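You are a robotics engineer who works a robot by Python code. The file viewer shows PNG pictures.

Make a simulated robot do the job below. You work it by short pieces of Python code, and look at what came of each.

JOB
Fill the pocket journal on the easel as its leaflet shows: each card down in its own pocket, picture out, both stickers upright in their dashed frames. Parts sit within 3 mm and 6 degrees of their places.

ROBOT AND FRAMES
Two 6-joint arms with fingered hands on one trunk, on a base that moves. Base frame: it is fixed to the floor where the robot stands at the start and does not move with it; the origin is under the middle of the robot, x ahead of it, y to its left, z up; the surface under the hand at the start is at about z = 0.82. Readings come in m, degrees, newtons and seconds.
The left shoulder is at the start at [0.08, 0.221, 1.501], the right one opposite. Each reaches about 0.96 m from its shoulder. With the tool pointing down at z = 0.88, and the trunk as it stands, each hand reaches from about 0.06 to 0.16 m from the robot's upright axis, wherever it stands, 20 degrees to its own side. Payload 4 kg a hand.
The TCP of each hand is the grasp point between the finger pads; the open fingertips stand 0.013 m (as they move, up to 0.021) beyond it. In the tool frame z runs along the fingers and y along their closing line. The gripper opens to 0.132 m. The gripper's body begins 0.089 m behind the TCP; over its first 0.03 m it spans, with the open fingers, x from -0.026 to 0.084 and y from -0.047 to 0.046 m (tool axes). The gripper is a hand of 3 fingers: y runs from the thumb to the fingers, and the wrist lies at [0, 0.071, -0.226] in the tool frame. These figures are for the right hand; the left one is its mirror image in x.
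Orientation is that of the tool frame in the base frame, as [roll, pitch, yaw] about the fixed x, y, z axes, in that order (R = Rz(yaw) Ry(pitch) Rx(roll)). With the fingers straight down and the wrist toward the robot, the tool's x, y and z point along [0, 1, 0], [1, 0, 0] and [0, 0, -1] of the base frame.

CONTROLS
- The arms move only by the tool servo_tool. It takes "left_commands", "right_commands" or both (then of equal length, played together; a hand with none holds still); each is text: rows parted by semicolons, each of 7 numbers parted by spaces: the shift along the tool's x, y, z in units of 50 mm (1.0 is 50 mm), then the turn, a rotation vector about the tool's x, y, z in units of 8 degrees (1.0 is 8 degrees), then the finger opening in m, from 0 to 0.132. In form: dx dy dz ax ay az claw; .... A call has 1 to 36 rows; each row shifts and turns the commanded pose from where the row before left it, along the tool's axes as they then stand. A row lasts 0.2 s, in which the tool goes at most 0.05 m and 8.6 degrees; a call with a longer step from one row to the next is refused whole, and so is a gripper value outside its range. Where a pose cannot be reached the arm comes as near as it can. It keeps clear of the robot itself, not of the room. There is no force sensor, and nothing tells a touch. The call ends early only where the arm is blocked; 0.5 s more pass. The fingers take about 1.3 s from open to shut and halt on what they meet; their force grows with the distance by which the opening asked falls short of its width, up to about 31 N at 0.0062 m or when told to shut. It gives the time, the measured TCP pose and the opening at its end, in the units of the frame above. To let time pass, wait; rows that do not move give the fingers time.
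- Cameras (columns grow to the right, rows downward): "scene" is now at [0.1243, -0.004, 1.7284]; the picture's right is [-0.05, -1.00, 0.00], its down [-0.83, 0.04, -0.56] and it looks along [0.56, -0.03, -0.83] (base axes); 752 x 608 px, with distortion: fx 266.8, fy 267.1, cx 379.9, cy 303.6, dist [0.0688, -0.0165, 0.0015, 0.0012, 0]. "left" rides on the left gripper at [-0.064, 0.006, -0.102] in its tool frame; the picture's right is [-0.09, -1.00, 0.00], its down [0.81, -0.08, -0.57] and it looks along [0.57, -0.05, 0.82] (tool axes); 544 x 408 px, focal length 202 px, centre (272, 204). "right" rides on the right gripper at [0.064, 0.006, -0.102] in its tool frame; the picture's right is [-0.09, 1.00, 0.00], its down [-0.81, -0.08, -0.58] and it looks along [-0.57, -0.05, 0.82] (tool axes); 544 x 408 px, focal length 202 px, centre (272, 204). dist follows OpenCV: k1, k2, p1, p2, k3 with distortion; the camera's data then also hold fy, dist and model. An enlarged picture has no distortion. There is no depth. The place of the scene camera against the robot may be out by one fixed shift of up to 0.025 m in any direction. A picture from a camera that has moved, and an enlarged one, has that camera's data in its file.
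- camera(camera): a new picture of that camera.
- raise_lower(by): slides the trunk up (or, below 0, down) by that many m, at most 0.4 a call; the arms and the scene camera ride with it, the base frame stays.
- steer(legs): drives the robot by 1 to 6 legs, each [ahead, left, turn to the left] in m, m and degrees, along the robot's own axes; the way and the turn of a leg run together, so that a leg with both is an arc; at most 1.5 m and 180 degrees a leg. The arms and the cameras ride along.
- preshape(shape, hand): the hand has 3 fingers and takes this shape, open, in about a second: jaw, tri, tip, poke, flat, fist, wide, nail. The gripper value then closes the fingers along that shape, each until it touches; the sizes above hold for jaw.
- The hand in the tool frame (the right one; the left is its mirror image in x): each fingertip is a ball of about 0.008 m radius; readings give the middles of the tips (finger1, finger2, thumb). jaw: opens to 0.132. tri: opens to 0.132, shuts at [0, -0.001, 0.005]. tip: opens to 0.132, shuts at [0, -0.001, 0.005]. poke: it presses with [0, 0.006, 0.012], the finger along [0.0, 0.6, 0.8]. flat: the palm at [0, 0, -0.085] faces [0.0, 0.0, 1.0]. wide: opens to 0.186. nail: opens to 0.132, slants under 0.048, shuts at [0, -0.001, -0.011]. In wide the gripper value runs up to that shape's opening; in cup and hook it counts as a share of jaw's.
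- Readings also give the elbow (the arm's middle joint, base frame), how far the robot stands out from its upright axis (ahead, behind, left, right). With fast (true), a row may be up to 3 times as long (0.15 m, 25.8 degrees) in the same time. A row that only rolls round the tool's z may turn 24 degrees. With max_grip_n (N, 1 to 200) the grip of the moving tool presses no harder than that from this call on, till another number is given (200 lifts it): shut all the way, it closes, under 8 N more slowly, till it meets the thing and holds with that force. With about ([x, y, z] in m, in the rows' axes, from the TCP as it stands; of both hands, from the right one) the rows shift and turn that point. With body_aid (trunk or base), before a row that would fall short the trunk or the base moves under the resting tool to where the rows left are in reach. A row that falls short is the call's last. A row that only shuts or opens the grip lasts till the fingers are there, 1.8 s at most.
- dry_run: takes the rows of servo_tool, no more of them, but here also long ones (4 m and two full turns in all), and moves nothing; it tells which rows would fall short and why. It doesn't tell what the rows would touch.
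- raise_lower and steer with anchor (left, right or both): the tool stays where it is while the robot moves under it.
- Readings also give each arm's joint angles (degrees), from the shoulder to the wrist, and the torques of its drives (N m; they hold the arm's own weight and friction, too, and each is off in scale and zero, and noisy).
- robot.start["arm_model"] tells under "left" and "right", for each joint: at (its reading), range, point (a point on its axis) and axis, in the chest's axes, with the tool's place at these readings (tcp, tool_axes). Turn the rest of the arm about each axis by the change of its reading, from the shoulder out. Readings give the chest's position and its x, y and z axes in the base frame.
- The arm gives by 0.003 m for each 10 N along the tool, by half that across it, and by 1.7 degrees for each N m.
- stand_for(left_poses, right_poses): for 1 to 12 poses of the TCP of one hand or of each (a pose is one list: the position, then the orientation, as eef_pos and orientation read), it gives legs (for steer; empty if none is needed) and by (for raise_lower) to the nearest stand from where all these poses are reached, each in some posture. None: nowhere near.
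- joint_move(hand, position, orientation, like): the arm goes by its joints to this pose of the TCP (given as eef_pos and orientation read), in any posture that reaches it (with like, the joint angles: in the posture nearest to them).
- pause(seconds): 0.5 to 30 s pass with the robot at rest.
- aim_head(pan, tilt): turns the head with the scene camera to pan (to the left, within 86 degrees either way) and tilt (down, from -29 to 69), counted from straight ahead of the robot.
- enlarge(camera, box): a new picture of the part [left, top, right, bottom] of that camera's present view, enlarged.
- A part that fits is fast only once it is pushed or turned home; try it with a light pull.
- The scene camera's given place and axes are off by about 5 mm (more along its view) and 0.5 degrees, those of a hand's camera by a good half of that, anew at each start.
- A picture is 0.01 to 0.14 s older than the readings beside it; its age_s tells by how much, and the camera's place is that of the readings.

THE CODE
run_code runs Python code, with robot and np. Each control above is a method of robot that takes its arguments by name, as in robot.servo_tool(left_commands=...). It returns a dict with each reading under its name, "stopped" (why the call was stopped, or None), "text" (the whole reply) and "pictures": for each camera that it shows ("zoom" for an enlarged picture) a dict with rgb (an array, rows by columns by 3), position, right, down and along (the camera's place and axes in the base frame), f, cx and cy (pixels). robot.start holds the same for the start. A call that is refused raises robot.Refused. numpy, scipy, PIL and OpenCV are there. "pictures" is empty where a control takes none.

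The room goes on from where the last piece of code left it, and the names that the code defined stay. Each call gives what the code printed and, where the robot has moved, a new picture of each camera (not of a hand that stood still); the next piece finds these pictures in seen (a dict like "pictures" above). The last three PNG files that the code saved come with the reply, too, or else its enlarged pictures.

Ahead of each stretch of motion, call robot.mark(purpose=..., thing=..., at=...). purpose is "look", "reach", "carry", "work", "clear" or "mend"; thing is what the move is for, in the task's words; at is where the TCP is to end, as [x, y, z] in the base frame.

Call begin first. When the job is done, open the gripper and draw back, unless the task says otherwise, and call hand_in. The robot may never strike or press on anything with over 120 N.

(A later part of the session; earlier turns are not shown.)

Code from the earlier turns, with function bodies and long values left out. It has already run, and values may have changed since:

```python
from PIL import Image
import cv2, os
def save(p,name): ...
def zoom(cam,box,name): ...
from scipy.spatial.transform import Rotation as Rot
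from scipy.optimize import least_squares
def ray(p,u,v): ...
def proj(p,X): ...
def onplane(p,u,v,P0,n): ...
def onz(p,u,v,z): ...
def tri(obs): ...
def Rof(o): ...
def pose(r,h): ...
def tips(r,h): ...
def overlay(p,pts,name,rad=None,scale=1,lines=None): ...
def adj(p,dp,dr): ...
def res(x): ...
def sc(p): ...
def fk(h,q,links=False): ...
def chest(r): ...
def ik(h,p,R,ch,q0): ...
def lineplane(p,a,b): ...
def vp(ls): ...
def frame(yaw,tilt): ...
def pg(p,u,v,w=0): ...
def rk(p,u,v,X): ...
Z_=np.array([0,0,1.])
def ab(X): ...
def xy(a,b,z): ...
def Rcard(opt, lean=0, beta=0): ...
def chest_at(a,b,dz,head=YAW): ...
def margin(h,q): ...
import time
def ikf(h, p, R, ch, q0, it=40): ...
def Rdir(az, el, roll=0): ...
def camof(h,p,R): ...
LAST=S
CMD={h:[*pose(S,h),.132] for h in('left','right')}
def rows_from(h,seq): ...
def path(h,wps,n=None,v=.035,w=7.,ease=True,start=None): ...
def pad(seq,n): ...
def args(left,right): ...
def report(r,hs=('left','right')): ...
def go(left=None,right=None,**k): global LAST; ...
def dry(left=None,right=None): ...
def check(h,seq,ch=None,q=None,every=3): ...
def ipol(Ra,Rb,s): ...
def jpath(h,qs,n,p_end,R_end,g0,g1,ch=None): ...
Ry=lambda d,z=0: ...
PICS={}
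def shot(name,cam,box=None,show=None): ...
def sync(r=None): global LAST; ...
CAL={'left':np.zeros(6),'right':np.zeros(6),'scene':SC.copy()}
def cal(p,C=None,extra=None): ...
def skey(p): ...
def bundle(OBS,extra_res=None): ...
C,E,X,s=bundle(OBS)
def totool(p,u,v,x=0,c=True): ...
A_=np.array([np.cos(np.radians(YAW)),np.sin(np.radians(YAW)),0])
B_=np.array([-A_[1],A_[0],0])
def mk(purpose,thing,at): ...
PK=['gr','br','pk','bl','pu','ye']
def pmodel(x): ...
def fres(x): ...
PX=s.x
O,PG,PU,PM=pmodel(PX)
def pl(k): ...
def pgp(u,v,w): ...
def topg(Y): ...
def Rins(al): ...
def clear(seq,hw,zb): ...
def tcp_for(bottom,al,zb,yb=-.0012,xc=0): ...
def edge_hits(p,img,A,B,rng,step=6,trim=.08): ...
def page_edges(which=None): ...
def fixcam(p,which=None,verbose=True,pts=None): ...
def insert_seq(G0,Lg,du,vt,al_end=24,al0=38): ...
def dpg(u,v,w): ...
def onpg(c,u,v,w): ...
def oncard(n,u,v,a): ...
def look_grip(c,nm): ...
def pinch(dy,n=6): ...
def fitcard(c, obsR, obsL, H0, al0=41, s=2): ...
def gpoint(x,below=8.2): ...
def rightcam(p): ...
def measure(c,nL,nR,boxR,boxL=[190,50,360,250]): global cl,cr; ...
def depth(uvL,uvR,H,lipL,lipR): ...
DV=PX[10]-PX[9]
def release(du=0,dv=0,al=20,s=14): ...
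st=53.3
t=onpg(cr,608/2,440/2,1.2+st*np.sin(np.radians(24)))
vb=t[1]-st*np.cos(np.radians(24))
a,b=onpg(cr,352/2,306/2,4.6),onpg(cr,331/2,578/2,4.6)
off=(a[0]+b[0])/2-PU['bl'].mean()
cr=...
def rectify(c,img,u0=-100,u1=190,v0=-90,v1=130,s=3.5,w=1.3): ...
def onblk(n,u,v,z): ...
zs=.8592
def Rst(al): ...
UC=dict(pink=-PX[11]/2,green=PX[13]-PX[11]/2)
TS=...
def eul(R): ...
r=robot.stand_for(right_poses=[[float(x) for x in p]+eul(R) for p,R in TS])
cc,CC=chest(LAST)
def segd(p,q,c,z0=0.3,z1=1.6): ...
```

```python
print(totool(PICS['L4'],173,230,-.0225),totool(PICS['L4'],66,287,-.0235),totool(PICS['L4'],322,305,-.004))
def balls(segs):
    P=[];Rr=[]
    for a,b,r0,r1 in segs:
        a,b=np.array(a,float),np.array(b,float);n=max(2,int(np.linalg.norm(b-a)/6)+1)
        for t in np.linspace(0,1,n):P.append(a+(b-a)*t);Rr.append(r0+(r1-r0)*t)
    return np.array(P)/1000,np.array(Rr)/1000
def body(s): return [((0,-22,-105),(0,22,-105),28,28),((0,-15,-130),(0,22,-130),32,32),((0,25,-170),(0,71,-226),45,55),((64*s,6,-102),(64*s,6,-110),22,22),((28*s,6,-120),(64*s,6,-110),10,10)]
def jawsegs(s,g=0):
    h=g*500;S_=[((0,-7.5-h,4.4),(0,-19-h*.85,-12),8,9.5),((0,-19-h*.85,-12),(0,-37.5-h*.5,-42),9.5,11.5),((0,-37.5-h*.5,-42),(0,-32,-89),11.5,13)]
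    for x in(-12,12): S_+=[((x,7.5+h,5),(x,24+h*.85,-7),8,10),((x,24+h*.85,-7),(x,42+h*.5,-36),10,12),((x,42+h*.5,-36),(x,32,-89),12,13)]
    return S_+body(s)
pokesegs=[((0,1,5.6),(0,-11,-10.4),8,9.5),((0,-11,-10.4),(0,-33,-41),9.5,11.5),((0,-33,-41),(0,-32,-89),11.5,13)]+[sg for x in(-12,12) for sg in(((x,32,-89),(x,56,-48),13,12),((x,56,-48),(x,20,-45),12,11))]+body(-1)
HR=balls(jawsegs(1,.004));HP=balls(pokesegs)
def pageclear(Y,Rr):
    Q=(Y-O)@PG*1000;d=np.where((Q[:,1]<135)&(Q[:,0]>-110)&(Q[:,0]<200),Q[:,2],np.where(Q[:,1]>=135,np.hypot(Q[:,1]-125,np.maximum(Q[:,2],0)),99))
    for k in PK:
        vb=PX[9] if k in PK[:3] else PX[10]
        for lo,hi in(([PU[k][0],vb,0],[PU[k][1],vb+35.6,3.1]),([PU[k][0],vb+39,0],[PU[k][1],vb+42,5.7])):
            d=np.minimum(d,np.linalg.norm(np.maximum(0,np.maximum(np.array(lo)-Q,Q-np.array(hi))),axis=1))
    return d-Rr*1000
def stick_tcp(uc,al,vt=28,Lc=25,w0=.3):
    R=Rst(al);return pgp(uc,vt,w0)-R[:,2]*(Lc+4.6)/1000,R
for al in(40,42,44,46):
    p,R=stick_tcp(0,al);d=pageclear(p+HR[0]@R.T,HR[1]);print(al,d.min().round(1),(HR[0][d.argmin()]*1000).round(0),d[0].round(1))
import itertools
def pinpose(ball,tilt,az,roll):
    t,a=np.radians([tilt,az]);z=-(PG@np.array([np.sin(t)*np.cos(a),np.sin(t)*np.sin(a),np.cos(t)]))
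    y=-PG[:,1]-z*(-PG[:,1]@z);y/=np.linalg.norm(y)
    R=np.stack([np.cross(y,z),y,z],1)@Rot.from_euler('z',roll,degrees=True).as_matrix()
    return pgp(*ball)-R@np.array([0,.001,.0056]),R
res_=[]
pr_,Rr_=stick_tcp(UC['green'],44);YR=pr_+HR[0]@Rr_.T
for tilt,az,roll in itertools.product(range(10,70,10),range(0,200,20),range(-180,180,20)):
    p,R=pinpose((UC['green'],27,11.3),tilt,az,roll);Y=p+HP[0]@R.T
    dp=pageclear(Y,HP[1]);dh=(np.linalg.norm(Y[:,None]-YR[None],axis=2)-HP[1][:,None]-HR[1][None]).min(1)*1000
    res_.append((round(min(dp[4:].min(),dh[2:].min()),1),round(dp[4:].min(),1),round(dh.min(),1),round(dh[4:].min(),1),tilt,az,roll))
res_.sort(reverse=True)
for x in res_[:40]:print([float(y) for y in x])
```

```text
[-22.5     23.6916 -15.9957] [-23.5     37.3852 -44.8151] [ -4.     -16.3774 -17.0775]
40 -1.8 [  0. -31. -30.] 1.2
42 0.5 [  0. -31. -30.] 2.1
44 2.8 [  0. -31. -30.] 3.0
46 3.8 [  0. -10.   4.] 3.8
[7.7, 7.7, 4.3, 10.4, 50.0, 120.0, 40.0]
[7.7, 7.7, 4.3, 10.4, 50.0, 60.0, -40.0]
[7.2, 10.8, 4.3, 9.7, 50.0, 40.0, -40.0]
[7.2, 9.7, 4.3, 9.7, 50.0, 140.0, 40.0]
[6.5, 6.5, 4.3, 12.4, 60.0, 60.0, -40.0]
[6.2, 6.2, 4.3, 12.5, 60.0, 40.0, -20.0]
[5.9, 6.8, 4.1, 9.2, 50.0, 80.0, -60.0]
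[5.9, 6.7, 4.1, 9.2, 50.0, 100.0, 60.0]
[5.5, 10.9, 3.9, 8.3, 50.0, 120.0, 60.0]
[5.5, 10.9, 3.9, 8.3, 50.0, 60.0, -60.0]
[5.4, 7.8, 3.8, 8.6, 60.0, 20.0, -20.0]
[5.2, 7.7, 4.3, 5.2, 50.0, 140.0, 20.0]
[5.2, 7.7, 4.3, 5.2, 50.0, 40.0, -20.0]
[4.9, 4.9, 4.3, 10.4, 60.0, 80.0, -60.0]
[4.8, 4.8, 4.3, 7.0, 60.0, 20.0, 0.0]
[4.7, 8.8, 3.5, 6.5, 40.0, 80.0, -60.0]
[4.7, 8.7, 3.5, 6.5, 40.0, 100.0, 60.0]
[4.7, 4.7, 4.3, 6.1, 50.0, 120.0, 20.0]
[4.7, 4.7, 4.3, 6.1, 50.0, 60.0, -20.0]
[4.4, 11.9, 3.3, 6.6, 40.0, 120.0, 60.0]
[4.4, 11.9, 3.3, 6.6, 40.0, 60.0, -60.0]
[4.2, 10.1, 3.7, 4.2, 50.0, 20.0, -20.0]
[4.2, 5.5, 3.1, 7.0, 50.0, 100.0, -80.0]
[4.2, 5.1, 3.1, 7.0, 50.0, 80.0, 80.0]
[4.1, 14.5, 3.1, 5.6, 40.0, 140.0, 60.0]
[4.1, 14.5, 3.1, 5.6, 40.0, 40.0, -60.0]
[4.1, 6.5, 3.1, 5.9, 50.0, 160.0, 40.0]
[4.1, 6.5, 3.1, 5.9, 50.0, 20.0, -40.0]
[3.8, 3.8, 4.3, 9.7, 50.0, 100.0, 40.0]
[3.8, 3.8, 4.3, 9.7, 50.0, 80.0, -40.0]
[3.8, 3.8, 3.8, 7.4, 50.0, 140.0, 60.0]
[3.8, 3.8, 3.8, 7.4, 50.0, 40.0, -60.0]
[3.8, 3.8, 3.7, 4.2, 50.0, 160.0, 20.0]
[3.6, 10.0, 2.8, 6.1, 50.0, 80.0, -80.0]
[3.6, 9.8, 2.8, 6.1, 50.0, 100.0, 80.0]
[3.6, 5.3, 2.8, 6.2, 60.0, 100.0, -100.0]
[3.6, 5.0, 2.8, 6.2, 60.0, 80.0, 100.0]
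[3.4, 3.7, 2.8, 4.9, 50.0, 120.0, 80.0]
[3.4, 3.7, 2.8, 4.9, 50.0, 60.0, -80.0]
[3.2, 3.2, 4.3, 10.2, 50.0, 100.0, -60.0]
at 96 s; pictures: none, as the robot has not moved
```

```python
def arm_pts(h,q,ch): 
    T_,A,P=fk(h,q,True);return [ch[0]+ch[1]@x for x in P]
out=[];t0=time.time()
for dx,dy,dz in[(0,.075,-.1),(-.05,.05,-.1),(-.05,0.03,-.15),(-.08,0.03,-.15),(-.1,0,-.15),(-.1,0,-.2),(-.12,0,-.2)]:
    ch=(cc+[dx,dy,dz],np.eye(3));fd=[];mr=99
    for p,R in TS:
        q,e=ikf('right',p,R,ch,[-30,-10,0,90,-10,-40,10]);P=arm_pts('right',q,ch);fd.append(segd(P[2],P[4],ch[0]));mr=min(mr,margin('right',q))
    print(dx,dy,dz,'right: forearm',np.round(fd,2),'margin',round(mr))
    for o in[(50,120,40),(50,140,40),(50,130,50),(45,130,50),(50,60,-40)]:
        row=[]
        for u in UC.values():
            p,R=pinpose((u,27,11.3),*o);q,e=ikf('left',p,R,ch,[-40,25,0,90,-40,-80,-120]);row.append((q.round(0).tolist(),round(e)))
        print('    ',o,row)
```

```text
0 0.075 -0.1 right: forearm [0.12 0.16 0.08 0.13 0.22 0.2  0.21] margin 19
     (50, 120, 40) [([-38.0, 8.0, 0.0, 106.0, 9.0, -48.0, -191.0], 0), ([-46.0, 25.0, 0.0, 81.0, -2.0, -41.0, -181.0], 0)]
     (50, 140, 40) [([-35.0, 0.0, 0.0, 107.0, 31.0, -30.0, -216.0], 0), ([-45.0, 18.0, 0.0, 84.0, 15.0, -22.0, -201.0], 0)]
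     (50, 130, 50) [([-34.0, 4.0, 0.0, 107.0, 29.0, -43.0, -218.0], 0), ([-44.0, 22.0, 0.0, 83.0, 20.0, -34.0, -210.0], 0)]
     (45, 130, 50) [([-38.0, 4.0, 0.0, 107.0, 17.0, -40.0, -209.0], 0), ([-46.0, 21.0, 0.0, 84.0, 5.0, -32.0, -198.0], 0)]
     (50, 60, -40) [([-52.0, 63.0, 0.0, 13.0, -51.0, -120.0, -53.0], 3), ([-55.0, 70.0, 0.0, 5.0, -40.0, -120.0, -42.0], 120)]
-0.05 0.05 -0.1 right: forearm [0.15 0.18 0.13 0.16 0.23 0.22 0.22] margin 31
     (50, 120, 40) [([-31.0, 12.0, 0.0, 101.0, 17.0, -49.0, -199.0], 0), ([-40.0, 28.0, 0.0, 76.0, 6.0, -39.0, -189.0], 0)]
     (50, 140, 40) [([-28.0, 5.0, 0.0, 102.0, 42.0, -33.0, -227.0], 0), ([-39.0, 21.0, 0.0, 80.0, 31.0, -23.0, -217.0], 0)]
     (50, 130, 50) [([-28.0, 9.0, 0.0, 101.0, 37.0, -46.0, -226.0], 0), ([-38.0, 25.0, 0.0, 78.0, 30.0, -35.0, -220.0], 0)]
     (45, 130, 50) [([-31.0, 8.0, 0.0, 103.0, 27.0, -41.0, -219.0], 0), ([-40.0, 24.0, 0.0, 79.0, 16.0, -31.0, -209.0], 0)]
     (50, 60, -40) [([-47.0, 67.0, 0.0, 6.0, -51.0, -115.0, -52.0], 21), ([-51.0, 71.0, 0.0, 2.0, -42.0, -117.0, -44.0], 129)]
-0.05 0.03 -0.15 right: forearm [0.14 0.18 0.12 0.16 0.23 0.22 0.23] margin 30
     (50, 120, 40) [([-29.0, 13.0, 0.0, 108.0, 17.0, -57.0, -198.0], 0), ([-39.0, 28.0, 0.0, 85.0, 8.0, -48.0, -190.0], 0)]
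     (50, 140, 40) [([-26.0, 5.0, 0.0, 110.0, 38.0, -41.0, -221.0], 0), ([-37.0, 20.0, 0.0, 89.0, 26.0, -31.0, -211.0], 0)]
     (50, 130, 50) [([-25.0, 10.0, 0.0, 109.0, 36.0, -54.0, -222.0], 0), ([-36.0, 25.0, 0.0, 87.0, 27.0, -43.0, -216.0], 0)]
     (45, 130, 50) [([-28.0, 9.0, 0.0, 110.0, 26.0, -50.0, -216.0], 0), ([-39.0, 24.0, 0.0, 88.0, 16.0, -40.0, -208.0], 0)]
     (50, 60, -40) [([-46.0, 56.0, 0.0, 34.0, -61.0, -124.0, -71.0], 0), ([-50.0, 74.0, 0.0, 3.0, -45.0, -119.0, -49.0], 104)]
-0.08 0.03 -0.15 right: forearm [0.16 0.19 0.14 0.17 0.23 0.23 0.23] margin 34
     (50, 120, 40) [([-27.0, 17.0, 0.0, 103.0, 19.0, -56.0, -201.0], 0), ([-37.0, 32.0, 0.0, 79.0, 10.0, -45.0, -193.0], 0)]
     (50, 140, 40) [([-24.0, 9.0, 0.0, 105.0, 41.0, -41.0, -224.0], 0), ([-35.0, 24.0, 0.0, 83.0, 31.0, -30.0, -216.0], 0)]
     (50, 130, 50) [([-24.0, 14.0, 0.0, 103.0, 38.0, -54.0, -225.0], 0), ([-34.0, 28.0, 0.0, 81.0, 30.0, -42.0, -220.0], 0)]
     (45, 130, 50) [([-27.0, 12.0, 0.0, 105.0, 29.0, -50.0, -219.0], 0), ([-37.0, 28.0, 0.0, 82.0, 19.0, -39.0, -211.0], 0)]
     (50, 60, -40) [([-44.0, 64.0, 0.0, 18.0, -58.0, -118.0, -64.0], 7), ([-49.0, 75.0, 0.0, 1.0, -45.0, -117.0, -49.0], 121)]
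-0.1 0 -0.15 right: forearm [0.17 0.19 0.15 0.17 0.23 0.24 0.23] margin 38
     (50, 120, 40) [([-23.0, 17.0, 0.0, 102.0, 24.0, -57.0, -205.0], 0), ([-33.0, 32.0, 0.0, 79.0, 15.0, -46.0, -197.0], 0)]
     (50, 140, 40) [([-19.0, 10.0, 0.0, 103.0, 47.0, -44.0, -229.0], 0), ([-31.0, 24.0, 0.0, 83.0, 37.0, -32.0, -222.0], 0)]
     (50, 130, 50) [([-19.0, 15.0, 0.0, 102.0, 42.0, -56.0, -229.0], 0), ([-31.0, 29.0, 0.0, 81.0, 35.0, -44.0, -224.0], 0)]
     (45, 130, 50) [([-22.0, 13.0, 0.0, 104.0, 34.0, -51.0, -224.0], 0), ([-33.0, 27.0, 0.0, 82.0, 25.0, -40.0, -217.0], 0)]
     (50, 60, -40) [([-41.0, 67.0, 0.0, 12.0, -58.0, -114.0, -63.0], 1), ([-46.0, 75.0, 0.0, 0.0, -47.0, -115.0, -51.0], 113)]
-0.1 0 -0.2 right: forearm [0.17 0.19 0.15 0.17 0.23 0.24 0.23] margin 30
     (50, 120, 40) [([-23.0, 21.0, 0.0, 106.0, 22.0, -64.0, -202.0], 0), ([-33.0, 34.0, 0.0, 84.0, 13.0, -53.0, -195.0], 0)]
     (50, 140, 40) [([-19.0, 13.0, 0.0, 108.0, 41.0, -50.0, -221.0], 0), ([-31.0, 26.0, 0.0, 89.0, 31.0, -38.0, -215.0], 0)]
     (50, 130, 50) [([-19.0, 18.0, 0.0, 106.0, 39.0, -62.0, -223.0], 0), ([-31.0, 31.0, 0.0, 86.0, 31.0, -50.0, -219.0], 0)]
     (45, 130, 50) [([-22.0, 16.0, 0.0, 108.0, 31.0, -58.0, -219.0], 0), ([-33.0, 30.0, 0.0, 87.0, 22.0, -47.0, -212.0], 0)]
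     (50, 60, -40) [([-41.0, 61.0, 0.0, 32.0, -64.0, -121.0, -77.0], 0), ([-46.0, 78.0, 0.0, 2.0, -49.0, -118.0, -55.0], 104)]
-0.12 0 -0.2 right: forearm [0.17 0.2  0.16 0.18 0.23 0.25 0.23] margin 33
     (50, 120, 40) [([-22.0, 23.0, 0.0, 102.0, 24.0, -63.0, -203.0], 0), ([-32.0, 37.0, 0.0, 79.0, 15.0, -51.0, -197.0], 0)]
     (50, 140, 40) [([-18.0, 16.0, 0.0, 105.0, 43.0, -50.0, -223.0], 0), ([-30.0, 29.0, 0.0, 84.0, 34.0, -38.0, -218.0], 0)]
     (50, 130, 50) [([-19.0, 21.0, 0.0, 102.0, 40.0, -61.0, -224.0], 0), ([-30.0, 34.0, 0.0, 81.0, 33.0, -49.0, -221.0], 0)]
     (45, 130, 50) [([-21.0, 19.0, 0.0, 105.0, 32.0, -57.0, -220.0], 0), ([-32.0, 32.0, 0.0, 83.0, 24.0, -46.0, -215.0], 0)]
     (50, 60, -40) [([-40.0, 71.0, 0.0, 12.0, -60.0, -115.0, -67.0], 3), ([-45.0, 79.0, 0.0, 0.0, -48.0, -116.0, -54.0], 116)]
at 96 s; pictures: none, as the robot has not moved
```

```python
ch=(cc+[-.08,.02,-.15],np.eye(3))
pr_,Rr_=stick_tcp(UC['green'],46);YR=pr_+HR[0]@Rr_.T
cand=[]
for du in(0,-6):
  for tilt,az,roll in itertools.product(range(25,70,5),range(40,200,10),range(-120,121,10)):
    p,R=pinpose((UC['green']+du,26.7,13),tilt,az,roll);Y=p+HP[0]@R.T
    dp=pageclear(Y,HP[1])
    if dp[4:].min()<3:continue
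    dh=(np.linalg.norm(Y[:,None]-YR[None],axis=2)-HP[1][:,None]-HR[1][None]).min(1)*1000
    if dh[2:].min()>2.5:cand.append((du,tilt,az,roll,dp[4:].min(),dh.min(),dh[2:].min(),dh[20:].min()))
print(len(cand));out=[]
for du,tilt,az,roll,a1,a2,a3,a4 in cand:
    qs=[];ok=True
    for u in UC.values():
        p,R=pinpose((u+du,26.7,13),tilt,az,roll);q,e=ikf('left',p,R,ch,[-35,25,0,90,-10,-60,-150],it=25);qs.append(q)
        if e>1 or margin('left',q)<6: ok=False;break
    if ok:out.append((round(min(a1,a3),1),round(a1,1),round(a2,1),round(a4,1),du,tilt,az,roll,qs[0].round(0).tolist(),qs[1].round(0).tolist()))
out.sort(reverse=True)
for x in out[:25]:print([float(y) for y in x[:8]],x[8],x[9])
```

```text
611
[5.1, 5.1, -0.2, 6.8, -6.0, 55.0, 150.0, -10.0] [-27.0, 4.0, 0.0, 108.0, -4.0, -29.0, -146.0] [-38.0, 19.0, 0.0, 87.0, -30.0, -27.0, -121.0]
[5.0, 5.0, -0.2, 5.4, -6.0, 50.0, 120.0, 10.0] [-30.0, 15.0, 0.0, 106.0, -7.0, -57.0, -161.0] [-39.0, 31.0, 0.0, 82.0, -19.0, -50.0, -149.0]
[4.6, 7.9, -0.2, 4.9, -6.0, 50.0, 150.0, 0.0] [-28.0, 3.0, 0.0, 108.0, -7.0, -26.0, -152.0] [-39.0, 19.0, 0.0, 87.0, -35.0, -25.0, -125.0]
[4.6, 6.9, -0.2, 4.6, -6.0, 50.0, 140.0, 0.0] [-29.0, 7.0, 0.0, 109.0, -7.0, -38.0, -153.0] [-39.0, 23.0, 0.0, 87.0, -26.0, -34.0, -135.0]
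[4.5, 4.5, -0.2, 6.5, -6.0, 55.0, 140.0, -10.0] [-27.0, 8.0, 0.0, 108.0, -4.0, -41.0, -148.0] [-38.0, 23.0, 0.0, 87.0, -22.0, -37.0, -130.0]
[4.2, 4.2, -0.2, 9.0, -6.0, 55.0, 130.0, 0.0] [-27.0, 12.0, 0.0, 107.0, 2.0, -50.0, -160.0] [-37.0, 27.0, 0.0, 85.0, -12.0, -43.0, -147.0]
[4.0, 4.2, 2.3, 9.0, 0.0, 50.0, 110.0, -70.0] [-37.0, 33.0, 0.0, 86.0, -41.0, -109.0, -83.0] [-44.0, 54.0, 0.0, 46.0, -39.0, -99.0, -66.0]
[4.0, 4.0, 2.9, 4.0, 0.0, 55.0, 130.0, 0.0] [-27.0, 13.0, 0.0, 106.0, 1.0, -50.0, -159.0] [-37.0, 28.0, 0.0, 83.0, -13.0, -43.0, -146.0]
[3.7, 4.4, -0.2, 3.7, -6.0, 55.0, 160.0, -20.0] [-28.0, 1.0, 0.0, 107.0, -27.0, -23.0, -115.0] [-39.0, 17.0, 0.0, 86.0, -54.0, -26.0, -89.0]
[3.7, 3.7, -0.2, 8.3, -6.0, 50.0, 110.0, -70.0] [-37.0, 32.0, 0.0, 87.0, -41.0, -109.0, -84.0] [-44.0, 53.0, 0.0, 49.0, -39.0, -100.0, -67.0]
[3.4, 8.7, -0.2, 4.6, -6.0, 50.0, 160.0, 0.0] [-29.0, 1.0, 0.0, 106.0, -17.0, -14.0, -142.0] [-39.0, 17.0, 0.0, 86.0, -60.0, -17.0, -100.0]
[3.4, 3.4, 2.9, 3.6, 0.0, 50.0, 100.0, -50.0] [-39.0, 35.0, 0.0, 82.0, -46.0, -105.0, -95.0] [-45.0, 59.0, 0.0, 36.0, -44.0, -94.0, -76.0]
[3.3, 5.3, -0.2, 3.3, -6.0, 50.0, 130.0, 0.0] [-30.0, 11.0, 0.0, 108.0, -10.0, -49.0, -152.0] [-40.0, 27.0, 0.0, 85.0, -24.0, -45.0, -137.0]
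[3.3, 3.3, 2.9, 4.0, 0.0, 50.0, 110.0, -60.0] [-38.0, 31.0, 0.0, 88.0, -42.0, -103.0, -91.0] [-44.0, 51.0, 0.0, 51.0, -42.0, -94.0, -75.0]
[3.1, 5.9, 1.8, 5.4, 0.0, 45.0, 110.0, -70.0] [-39.0, 32.0, 0.0, 86.0, -45.0, -109.0, -79.0] [-45.0, 54.0, 0.0, 46.0, -43.0, -100.0, -61.0]
[3.1, 5.5, -0.2, 4.3, -6.0, 45.0, 110.0, -70.0] [-39.0, 31.0, 0.0, 87.0, -45.0, -109.0, -79.0] [-45.0, 52.0, 0.0, 49.0, -43.0, -101.0, -62.0]
[3.1, 3.5, -0.2, 3.1, -6.0, 55.0, 150.0, -20.0] [-28.0, 5.0, 0.0, 108.0, -16.0, -34.0, -128.0] [-39.0, 20.0, 0.0, 87.0, -36.0, -34.0, -108.0]
[3.1, 3.4, -0.2, 9.8, -6.0, 50.0, 120.0, -80.0] [-36.0, 29.0, 0.0, 93.0, -36.0, -107.0, -77.0] [-43.0, 47.0, 0.0, 60.0, -36.0, -99.0, -63.0]
[3.0, 5.3, -0.2, 4.0, -6.0, 55.0, 170.0, -20.0] [-30.0, -1.0, 0.0, 104.0, -60.0, -16.0, -80.0] [-40.0, 16.0, 0.0, 83.0, -83.0, -25.0, -59.0]
[2.7, 11.4, -0.2, 3.1, -6.0, 45.0, 160.0, 10.0] [-30.0, 0.0, 0.0, 106.0, -18.0, -13.0, -150.0] [-41.0, 17.0, 0.0, 85.0, -64.0, -16.0, -107.0]
[2.7, 10.4, -0.2, 2.7, -6.0, 45.0, 150.0, 10.0] [-30.0, 3.0, 0.0, 108.0, -9.0, -24.0, -160.0] [-40.0, 19.0, 0.0, 87.0, -38.0, -23.0, -131.0]
[2.7, 8.9, -0.2, 2.7, -6.0, 45.0, 140.0, 10.0] [-30.0, 6.0, 0.0, 109.0, -9.0, -35.0, -160.0] [-40.0, 22.0, 0.0, 87.0, -29.0, -32.0, -141.0]
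[2.6, 3.5, 1.6, 9.6, 0.0, 50.0, 120.0, -80.0] [-36.0, 29.0, 0.0, 91.0, -36.0, -107.0, -77.0] [-43.0, 48.0, 0.0, 58.0, -36.0, -98.0, -62.0]
[2.5, 3.2, -0.2, 2.5, -6.0, 50.0, 100.0, -50.0] [-39.0, 34.0, 0.0, 83.0, -46.0, -105.0, -96.0] [-45.0, 57.0, 0.0, 40.0, -44.0, -95.0, -77.0]
at 96 s; pictures: none, as the robot has not moved
```

```python
print('table edge',onblk('L1s',156,30,.82),onblk('L1s',153,220,.82),onblk('L1s',152,400,.82),onblk('R1r',146,30,.82),onblk('R1r',132,400,.82))
def jawsegs(s,g=0):
    h=g*500;S_=[((0,-7.8-h,4.3),(0,-18-h*.85,-15),8,9.5),((0,-18-h*.85,-15),(0,-37.5-h*.5,-42),9.5,11.5),((0,-37.5-h*.5,-42),(0,-32,-89),11.5,13)]
    for x in(-12,12): S_+=[((x,7.5+h,5),(x,24+h*.85,-13),8,10),((x,24+h*.85,-13),(x,39+h*.5,-43),10,12),((x,39+h*.5,-43),(x,32,-89),12,13)]
    return S_+body(s)
def boxd(Q,lo,hi): return np.linalg.norm(np.maximum(0,np.maximum(np.array(lo)-Q,Q-np.array(hi))),axis=1)
def roomclear(Y,Rr):
    Q=np.stack([Y@A_,Y@B_,Y[:,2]],1)
    return (boxd(Q,[.536,-2,.77],[1.1,1,.82])-Rr)*1000,(boxd(Q,[.5817,-.1567,.82],[.611,-.017,.8586])-Rr)*1000
def grasp_pose(b,pitch,depth=2.7):
    R=Rdir(0,-pitch);ball=xy(.5708+depth/1000,b,.859-.0074)
    return ball-R@np.array([0,-.0078,.0043]),R
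for pitch in(10,15,20,25):
    p,R=grasp_pose(-.122,pitch)
    for g in(0,.012):
        H=balls(jawsegs(1,g));dt,db=roomclear(p+H[0]@R.T,H[1]);print(pitch,g,ab(p).round(4),'table',dt.min().round(1),'block',db.min().round(1))
ch1=(cc+[-.08,.02,0],np.eye(3));ch=(cc+[-.08,.02,-.15],np.eye(3))
for c_ in(ch1,ch):print(ikf('left',*CMD['left'][:2],c_,LAST['left_joint angles']))
for b in(-.052,-.122):
    p,R=grasp_pose(b,20)
    for pp_ in(p,p-A_*.04,p+Z_*.05):
        q,e=ikf('right',pp_,R,ch,[-30,-10,0,90,-10,-40,10]);P=arm_pts('right',q,ch);print(q.round(0),round(e,1),round(segd(P[2],P[4],ch[0]),3))
```

```text
table edge [542.2 -25.3 820. ] [ 541.7 -101.2  820. ] [ 542.1 -201.5  820. ] [541.5 -45.1 820. ] [ 546.9 -268.2  820. ]
10 0 [ 0.5706 -0.122   0.86  ] table 4.0 block 0.2
10 0.012 [ 0.5706 -0.122   0.86  ] table 1.6 block 1.2
15 0 [ 0.5714 -0.122   0.8602] table 8.2 block 0.2
15 0.012 [ 0.5714 -0.122   0.8602] table 5.6 block 1.8
20 0 [ 0.5721 -0.122   0.8604] table 12.4 block -0.5
20 0.012 [ 0.5721 -0.122   0.8604] table 9.4 block 2.3
25 0 [ 0.5729 -0.122   0.8605] table 16.3 block -1.3
25 0.012 [ 0.5729 -0.122   0.8605] table 13.2 block 2.7
(array([ -35.6858,   34.3573,    0.    ,   80.7287,  -37.0746,  -83.6965, -132.6086]), np.float64(0.17145416746773293))
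(array([ -35.6449,   45.678 ,    0.    ,   87.701 ,  -37.2586,  -98.3133, -143.65  ]), np.float64(0.006788536055514141))
[-61.  -7.   0. 108. -20. -79.  43.] 0.0 0.175
[-66. -11.   0. 112. -22. -80.  47.] 0.0 0.16
[-61.  -6.   0. 115. -20. -87.  40.] 0.0 0.175
[-50. -13.   0. 114. -16. -75.  33.] 0.1 0.2
[-55. -19.   0. 118. -18. -76.  38.] 0.2 0.19
[-50. -12.   0. 121. -15. -84.  31.] 0.0 0.2
at 96 s; pictures: none, as the robot has not moved
```

```python
pgs,Rgs=grasp_pose(-.1222,12)
mk('reach','green sticker',pgs)
r=robot.steer(legs=[[-.08,.02,0]],anchor='left');print(r['stopped'],r['robot x, y, heading'],ab(pose(r,'left')[0]),ab(pose(r,'right')[0]))
r=robot.raise_lower(by=-.15,anchor='left');LAST=r;print(r['text'])
for h in('left','right'):print(ab(pose(r,h)[0]))
```

```text
None [0.14, 0.0017, -0.1] [ 0.7129 -0.3151  1.1129] [ 0.4097 -0.4237  1.0015]
clock: 100.9
left_eef_pos: [0.7756, -0.0802, 1.1137]
left_orientation: [-172.1, 0.0, -71.6]
left_grip_width: 0.0103
left_shape: jaw
left_fingertips: [[-0.0118, 0.0137, 0.0056], [0.0111, 0.014, 0.0049], [0.0, -0.015, 0.0043]]
left_joint angles: [-35.7, 45.6, 0.0, 89.2, -37.6, -99.3, -144.2]
left_joint torques: [-0.62, 25.8, 0.08, 8.83, -0.61, 0.59, -0.01]
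left_elbow: [0.461, 0.048, 1.1182]
right_eef_pos: [0.5199, -0.2747, 0.8502]
right_orientation: [104.9, 0.0, 141.2]
right_grip_width: 0.0912
right_shape: jaw
right_fingertips: [[0.012, 0.0521, 0.006], [-0.0124, 0.0527, 0.0045], [-0.0004, -0.0544, 0.0044]]
right_joint angles: [50.2, -16.9, 0.0, 112.8, 35.0, -101.3, -96.2]
right_joint torques: [-1.05, 3.09, -0.82, 7.83, 0.68, -0.59, 0.16]
right_elbow: [0.1739, -0.1665, 0.9813]
trunk travel left (down, up): [-0.603, 0.237]
robot x, y, heading: [0.14, 0.0016, -0.1]
stands out: [0.691, 0.29, 0.319, 0.497]
chest position: [0.1419, -0.0017, 1.3513]
chest axes: [[1.0, -0.0014, -0.0021], [0.0014, 1.0, 0.0012], [0.0021, -0.0012, 1.0]]
head pan, tilt: [-2.7, 55.6]
[ 0.7126 -0.3166  1.1137]
[ 0.4092 -0.4223  0.8502]
at 101 s; pictures: scene, right
```

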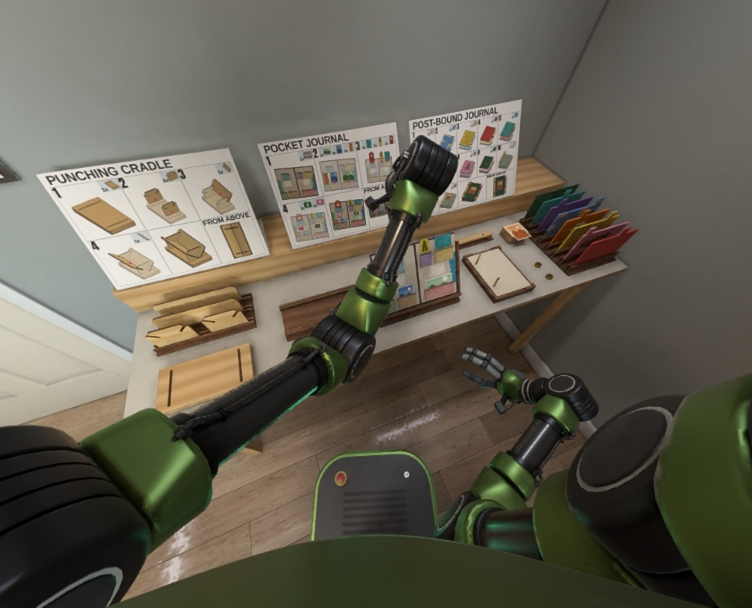

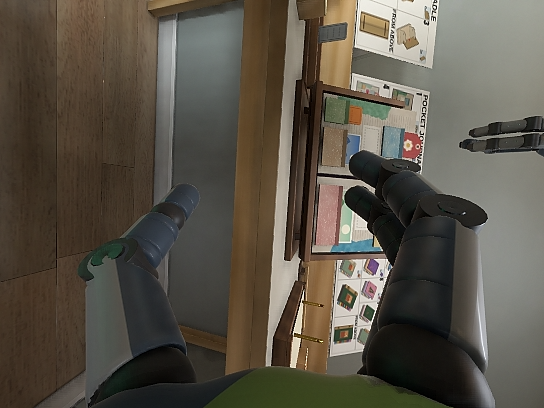

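```python
sync()
def segseg(p1,q1,p2,q2):
    t=np.linspace(0,1,12);a=p1+np.outer(t,q1-p1);b=p2+np.outer(t,q2-p2);return np.linalg.norm(a[:,None]-b[None],axis=2).min()
def armballs(h,q,p,R,H,ch):
    P=arm_pts(h,q,ch);Y=[p+H[0]@R.T];Rr=[H[1]]
    for a,b,r0,r1 in((P[1],P[2],.06,.062),(P[2],P[3],.062,.055),(P[3],P[4],.045,.05)):
        t=np.linspace(0,1,10);Y.append(a+np.outer(t,b-a));Rr.append(r0+(r1-r0)*t)
    return np.concatenate(Y),np.concatenate(Rr)
def sim(left=None,right=None,HL=None,every=1,quiet=False):
    ch=chest(LAST);n=max(len(left or []),len(right or []));ql=LAST['left_joint angles'];qr=LAST['right_joint angles'];rows=[]
    left=pad(left or [tuple(CMD['left'])],n);right=pad(right or [tuple(CMD['right'])],n)
    for i in range(n):
        ql,el=ikf('left',*left[i][:2],ch,ql);qr,er=ikf('right',*right[i][:2],ch,qr)
        Hl=HL or balls(jawsegs(-1,left[i][2]));Hr=balls(jawsegs(1,right[i][2]))
        Yl,Rl=armballs('left',ql,*left[i][:2],Hl,ch);Yr,Rr=armballs('right',qr,*right[i][:2],Hr,ch)
        d=(np.linalg.norm(Yl[:,None]-Yr[None],axis=2)-Rl[:,None]-Rr[None]).min()*1000
        def pc(Y,Rr):
            Q=(Y-O)@PG*1000;m=(Q[:,0]>-110-Rr*1000)&(Q[:,0]<200+Rr*1000)&(Q[:,1]>-110-Rr*1000)
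            return pageclear(Y[m],Rr[m]).min() if m.any() else 99
        dt,db=roomclear(Yr,Rr)
        rows.append([i,d,pc(Yl,Rl),pc(Yr,Rr),dt.min(),db.min(),margin('left',ql),margin('right',qr),max(el,er)])
    rows=np.array(rows)
    if not quiet: print('row, arm-arm, Lpage, Rpage, Rtable, Rblock, Lmargin, Rmargin, ikerr');print(rows[::every].round(0).astype(int))
    print('min',rows.min(0).round(1),'ql',ql.round(0),'qr',qr.round(0));return rows
pre=pgs-A_*.022+Z_*.002
Rq=path('right',[(xy(.43,-.30,.865),ipol(CMD['right'][1],Rgs,.55),.05),(xy(.49,-.15,.868),Rgs,.02),(pre,Rgs,.016)],v=.032)
sim(None,Rq);t=robot.dry_run(**args(None,Rq))['text'];print(t[:100])
```

```text
row, arm-arm, Lpage, Rpage, Rtable, Rblock, Lmargin, Rmargin, ikerr
[[  0 228  44  37 124 283  16  16   0]
 [  1 227  44  37 123 264  16  20   0]
 [  2 230  44  38 117 238  16  25   0]
 [  3 227  44  38 110 212  16  21   0]
 [  4 206  44  38 101 185  16  19   0]
 [  5 183  44 609  90 158  16  19   0]
 [  6 162  44 609  79 131  16  19   0]
 [  7 145  44  44  67 108  16  20   0]
 [  8 121  44  44  56  91  16  23   0]
 [  9 102  44 562  46  78  16  25   0]
 [ 10  82  44 546  27  55  16  29   0]
 [ 11  66  44 534  16  30  16  32   0]
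 [ 12  61  44 530  13  22  16  33   0]]
min [ 0.  60.9 44.  37.4 12.6 22.3 16.5 15.5  0.1] ql [ -35.   46.    0.   88.  -37.  -99. -144.] qr [-55. -19.   0. 114. -24. -65.  41.]
right hand would fall short: row 2, 3, 4, 5, 6, 7, 8, 9, 10, 11, 12, 13 (row 2: the arm would meet t
at 101 s; pictures: scene
```

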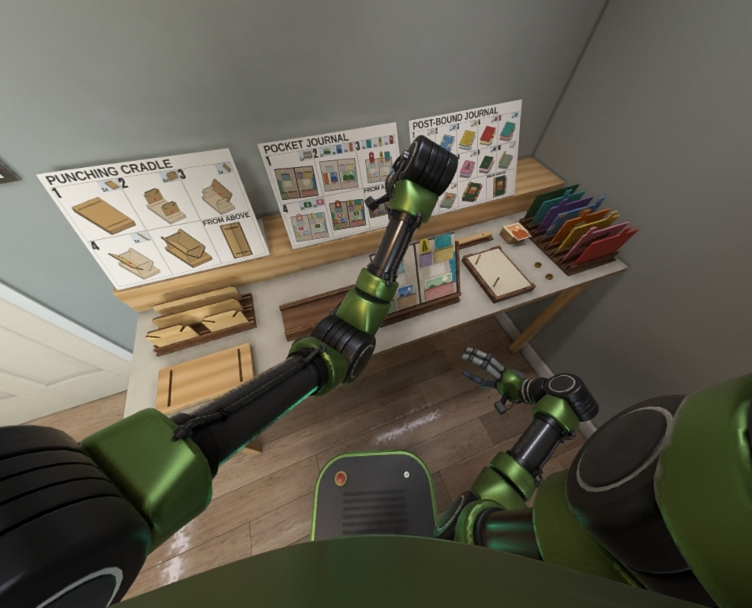

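```python
print(t[:500]);q=check('right',Rq,every=1)
R0=CMD['right'][1]
Rq=path('right',[(xy(.475,-.385,.868),ipol(R0,Rgs,.25),.06),(xy(.515,-.27,.878),ipol(R0,Rgs,.7),.03),(xy(.52,-.15,.87),Rgs,.016),(pre,Rgs,.016)],v=.032)
q=check('right',Rq,every=1);sim(None,Rq,quiet=True);t=robot.dry_run(**args(None,Rq))['text'];print(t[:400])
```

```text
right hand would fall short: row 2, 3, 4, 5, 6, 7, 8, 9, 10, 11, 12, 13 (row 2: the arm would meet the robot's body; short by 0.003 m and 0.0 degrees; another posture of the arm reaches the last pose; with body_aid the robot looks for a place from which the rows are in reach)
right fingertips at the last pose, as now bent (base frame): [[0.57, 0.07, 0.912], [0.578, 0.047, 0.912], [0.552, 0.051, 0.807]]
0 [ 0.41  -0.414  0.851] [ 49. -18.   0. 114.  35. -99. -94.] 0.0 16.0
1 [ 0.412 -0.39   0.855] [ 46. -23.   0. 118.  35. -95. -90.] 0.0 20.0
2 [ 0.416 -0.359  0.86 ] [ 41. -30.   0. 122.  36. -88. -83.] 0.1 25.0
3 [ 0.422 -0.328  0.863] [ 33. -37.   0. 126.  35. -78. -74.] 0.2 21.0
4 [ 0.431 -0.297  0.865] [ 17. -41.   0. 128.  30. -64. -58.] 0.0 19.0
5 [ 0.442 -0.266  0.866] [ -3. -43.   0. 128.  20. -53. -34.] 0.0 19.0
6 [ 0.453 -0.234  0.867] [-25. -42.   0. 128.   1. -49.  -2.] 0.0 19.0
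7 [ 0.466 -0.203  0.867] [-42. -39.   0. 127. -14. -53.  23.] 0.0 20.0
8 [ 0.478 -0.174  0.868] [-53. -34.   0. 124. -22. -59.  38.] 0.0 23.0
9 [ 0.491 -0.149  0.868] [-59. -29.   0. 122. -27. -65.  47.] 0.1 25.0
10 [ 0.515 -0.132  0.866] [-59. -24.   0. 118. -26. -66.  45.] 0.0 29.0
11 [ 0.54  -0.124  0.863] [-56. -20.   0. 115. -25. -66.  42.] 0.0 32.0
12 [ 0.549 -0.122  0.862] [-55. -19.   0. 114. -24. -65.  41.] 0.2 33.0
0 [ 0.417 -0.42   0.852] [  48.  -17.    0.  113.   35. -100.  -93.] 0.0 15.0
1 [ 0.441 -0.412  0.858] [ 43. -18.   0. 114.  35. -96. -87.] 0.0 19.0
2 [ 0.467 -0.397  0.865] [ 36. -19.   0. 116.  35. -91. -79.] 0.0 24.0
3 [ 0.479 -0.375  0.87 ] [ 30. -23.   0. 119.  34. -85. -71.] 0.0 28.0
4 [ 0.489 -0.348  0.873] [ 22. -26.   0. 122.  31. -78. -62.] 0.1 25.0
5 [ 0.499 -0.318  0.876] [ 12. -30.   0. 124.  27. -70. -50.] 0.1 23.0
6 [ 0.509 -0.288  0.878] [ -1. -31.   0. 125.  19. -62. -34.] 0.0 22.0
7 [ 0.518 -0.26   0.878] [-14. -32.   0. 125.   9. -58. -16.] 0.0 22.0
8 [ 0.519 -0.229  0.877] [-26. -31.   0. 125.  -1. -56.   2.] 0.2 22.0
9 [ 0.517 -0.198  0.875] [-39. -30.   0. 124. -12. -58.  20.] 0.1 23.0
10 [ 0.517 -0.168  0.872] [-49. -28.   0. 122. -20. -62.  34.] 0.1 25.0
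11 [ 0.525 -0.141  0.868] [-55. -24.   0. 119. -24. -65.  41.] 0.0 28.0
12 [ 0.542 -0.127  0.864] [-55. -20.   0. 115. -24. -65.  41.] 0.0 32.0
13 [ 0.549 -0.122  0.862] [-55. -19.   0. 114. -24. -66.  41.] 0.1 33.0
min [ 0.  60.9 44.  37.4 12.6 22.3 16.5 15.5  0.1] ql [ -35.   46.    0.   88.  -37.  -99. -144.] qr [-55. -19.   0. 114. -24. -66.  41.]
right hand would fall short: row 5, 6, 7, 8, 9, 10, 11, 12, 13, 14 (row 5: the arm would meet the robot's body; short by 0.024 m and 3.0 degrees; another posture of the arm reaches the last pose; with body_aid the robot looks for a place from which the rows are in reach)
right fingertips at the last pose, as now bent (base frame): [[0.57, 0.07, 0.912], [0.578, 0.047, 0.912], [0.552, 0.051, 0.807]]
at 101 s; pictures: scene
```

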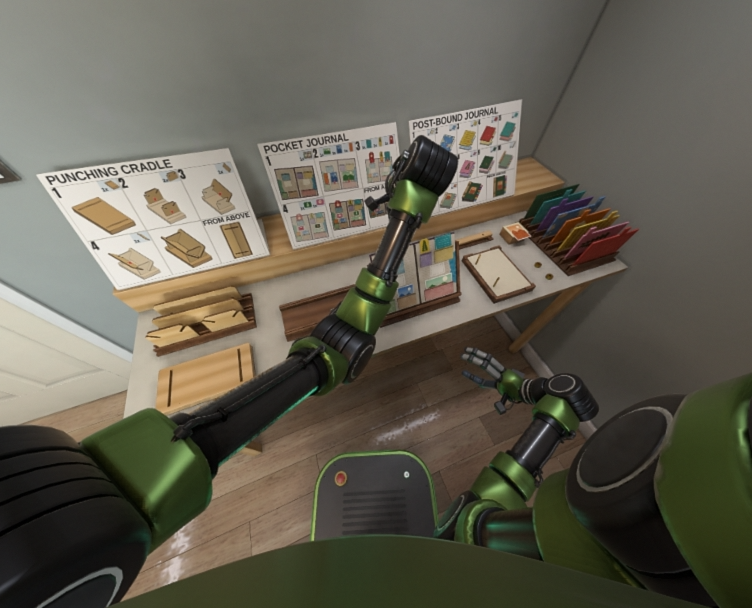

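```python
Rq=path('right',[(xy(.49,-.41,.872),ipol(R0,Rgs,.25),.055),(xy(.555,-.335,.89),ipol(R0,Rgs,.6),.025),(xy(.555,-.24,.886),Rgs,.016),(xy(.537,-.155,.869),Rgs,.016),(pre,Rgs,.016)],v=.032)
q=check('right',Rq,every=2);sim(None,Rq);t=robot.dry_run(**args(None,Rq))['text'];print(t[:300])
```

```text
0 [ 0.418 -0.423  0.852] [  48.  -16.    0.  112.   35. -100.  -93.] 0.0 15.0
2 [ 0.472 -0.417  0.867] [ 38. -16.   0. 114.  35. -92. -79.] 0.0 23.0
4 [ 0.52  -0.387  0.881] [ 25. -18.   0. 118.  32. -83. -62.] 0.0 29.0
6 [ 0.555 -0.334  0.89 ] [  7. -21.   0. 121.  23. -71. -40.] 0.1 26.0
8 [ 0.558 -0.272  0.888] [-16. -25.   0. 123.   5. -61.  -8.] 0.0 24.0
10 [ 0.547 -0.21   0.882] [-37. -26.   0. 122. -13. -61.  21.] 0.0 25.0
12 [ 0.538 -0.151  0.868] [-51. -23.   0. 118. -22. -64.  37.] 0.0 29.0
14 [ 0.549 -0.122  0.862] [-55. -19.   0. 114. -24. -66.  41.] 0.1 33.0
row, arm-arm, Lpage, Rpage, Rtable, Rblock, Lmargin, Rmargin, ikerr
[[  0 230  44  37 118 286  16  15   0]
 [  1 233  44 322  92 275  16  18   0]
 [  2 237  44 142  61 259  16  23   0]
 [  3 240  44 118  40 242  16  27   0]
 [  4 239  44  99  29 219  16  29   0]
 [  5 218  44  81  33 192  16  27   0]
 [  6 185  44  69  34 164  16  26   0]
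 [  7 154  44  60  32 135  16  24   0]
 [  8 123  44  60  32 105  16  24   0]
 [  9  93  44  62  32  77  16  24   0]
 [ 10  81  44  44  31  54  16  25   0]
 [ 11  76  44  44  28  41  16  26   0]
 [ 12  69  44 547  22  34  16  29   0]
 [ 13  63  44 534  15  26  16  32   0]
 [ 14  61  44 530  13  22  16  33   0]]
min [ 0.  60.9 44.  37.4 12.6 22.3 16.5 15.3  0.1] ql [ -35.   46.    0.   88.  -37.  -99. -144.] qr [-55. -19.   0. 114. -24. -66.  41.]
every row is in reach
right fingertips at the last pose, as now bent (base frame): [[0.571, 0.07, 0.912], [0.578, 0.047, 0.912], [0.552, 0.051, 0.807]]
at 101 s; pictures: scene
```

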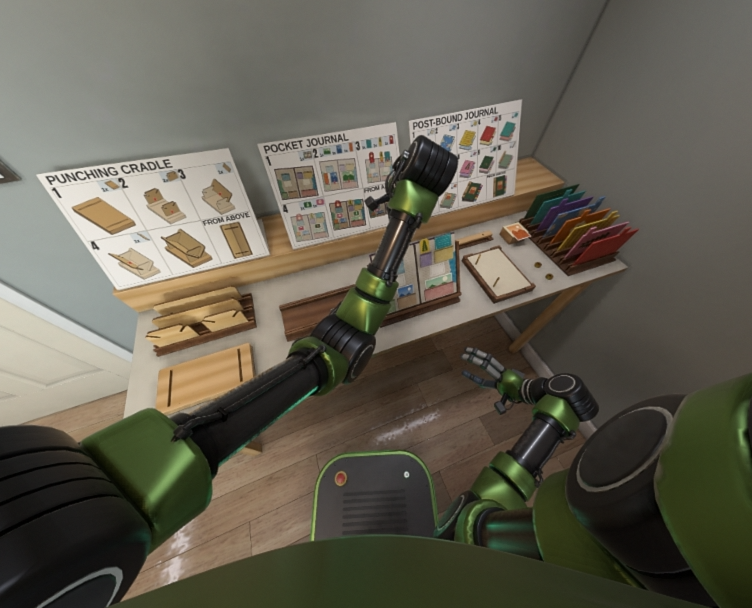

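```python
r=go(None,Rq)
p=shot('R30','right',[200,110,350,230]);q=cal(p)
def stk(b,a0=.5708,z=.859): return [xy(a0+da/1000,b+db/1000,z) for da,db in((0,16),(4,20),(24,20),(28,16),(28,-16),(24,-20),(4,-20),(0,-16),(0,16))]
blk=[[xy(.5817,b,z) for b,z in((-.017,.8586),(-.1567,.8586),(-.1567,.82),(-.017,.82),(-.017,.8586))],[xy(.611,b,.8586) for b in(-.017,-.1567)]]
overlay(q,list(tips(LAST,'right')),'a.png',.008,2,lines=[stk(-.1222),stk(-.0518)]+blk)
shot('R30b','right',[200,0,350,130],'b.png')
```

```text
right abz [ 0.5473 -0.121   0.8635] err mm [-1.9  0.6  1.4] deg [-0.13  0.06 -0.15] grip 0.0164 q [-56.3, -19.4, 0.0, 114.9, -24.6, -66.1, 42.1]
stopped None t 104.3
at 104 s; pictures: scene, right, a.png, b.png
```

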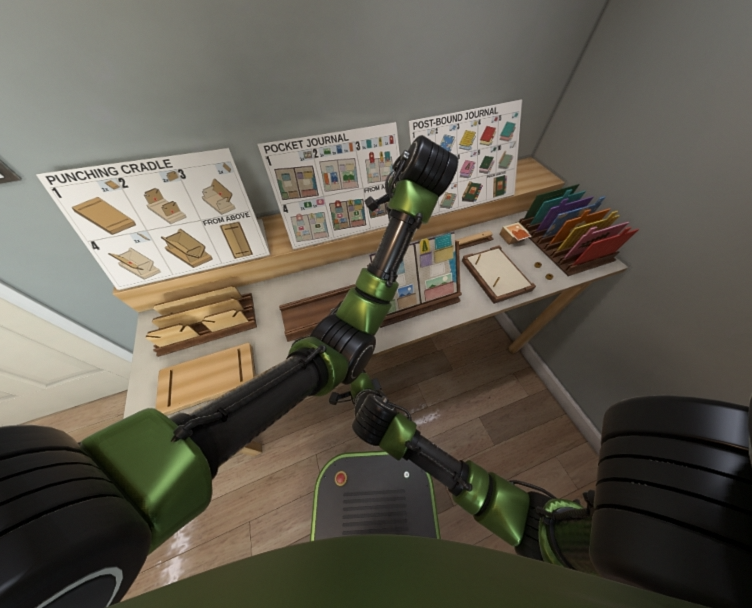

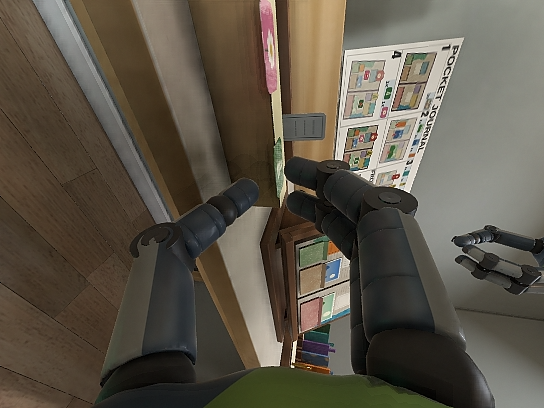

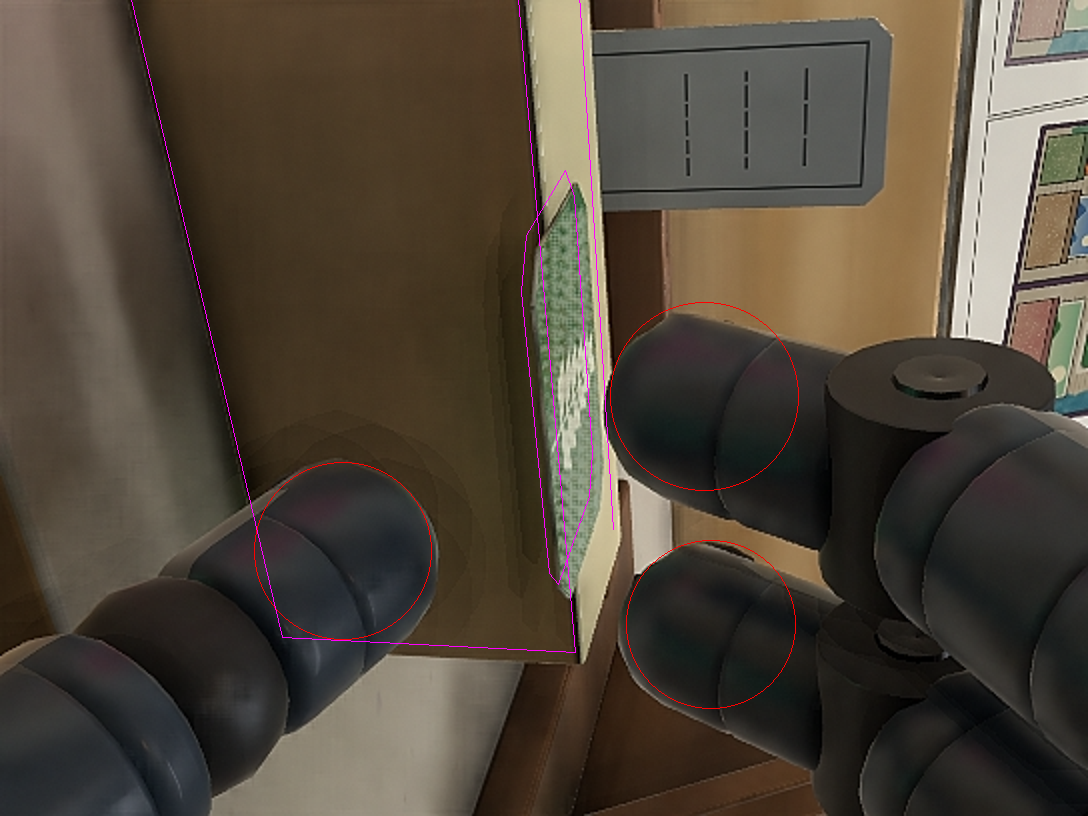

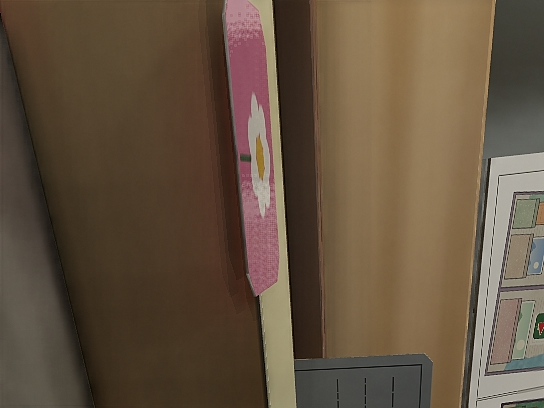

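```python
def sp(b,da,db,z=.8594): return xy(.5708+da/1000,b+db/1000,z)
def fithand(items,h='right',sr=.2):
    P,R=pose(LAST,h)
    def cam(n,x):
        q=cal(PICS[n]);Rm=Rot.from_rotvec(x[3:]).as_matrix();q=adj(q,np.zeros(3),x[3:]);q['position']=P+Rm@(q['position']-P)+x[:3];return q
    def f(x):
        r=[(proj(cam(n,x),Y)[0]-((np.array(uv)+.5)/s-.5))/1.5 for n,s,Y,uv in items]
        return np.r_[np.concatenate(r),x[:3]/.002,x[3:]/np.radians(sr)]
    so=least_squares(f,np.zeros(6),x_scale=.001);x=so.x
    print('hand off abz',ab(x[:3]*1000).round(2),np.degrees(x[3:]).round(2),'res',(so.fun[:-6]*1.5).round(1))
    return P+x[:3],Rot.from_rotvec(x[3:]).as_matrix()@R,lambda n:cam(n,x)
BG,BP=-.1222,-.0518
items=[('R30',2,sp(BG,24,20),(576,183)),('R30',2,sp(BG,4,20),(539,245)),('R30',2,sp(BG,4,-20),(569,597)),('R30',2,xy(.5817,-.1567,.8586),(580,662)),('R30',2,xy(.611,-.1564,.8586),(620,533)),
 ('R30b',1,sp(BP,0,-16),(248,273)),('R30b',1,sp(BP,4,-20),(258,294)),('R30b',1,sp(BP,24,-20),(277,280)),('R30b',1,sp(BP,0,16),(226,14))]
Pt,Rt,camf=fithand(items);print(ab(Pt*1000),ab((pgs-Pt)*1000))
overlay(camf('R30'),[],'a.png',.008,2,lines=[stk(BG,z=.8594),stk(BP,z=.8594)]+blk)
overlay(camf('R30b'),[],'b.png',.008,2,lines=[stk(BG,z=.8594),stk(BP,z=.8594)]+blk)
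print(totool(PICS['R30'],438/2,552/2,0),totool(PICS['R30'],606/2,410/2,.012),totool(PICS['R30'],619/2,628/2,-.012))
```

```text
hand off abz [ 0.48  1.05 -0.88] [-0.13 -0.05 -0.01] res [ 0.7 -0.6  0.5  1.3  0.2 -1.2  0.9 -0.2 -0.6  1.3  0.6 -1.3 -2.1  0.5  0.2 -0.1 -0.3  0.4]
[ 547.8082 -120.0005  862.6153] [23.1075 -2.1995 -2.4918]
[ 0.     -8.2169  1.7612] [12.      7.4621  2.5702] [-12.       7.4073   5.1285]
at 104 s; pictures: a.png, b.png
```

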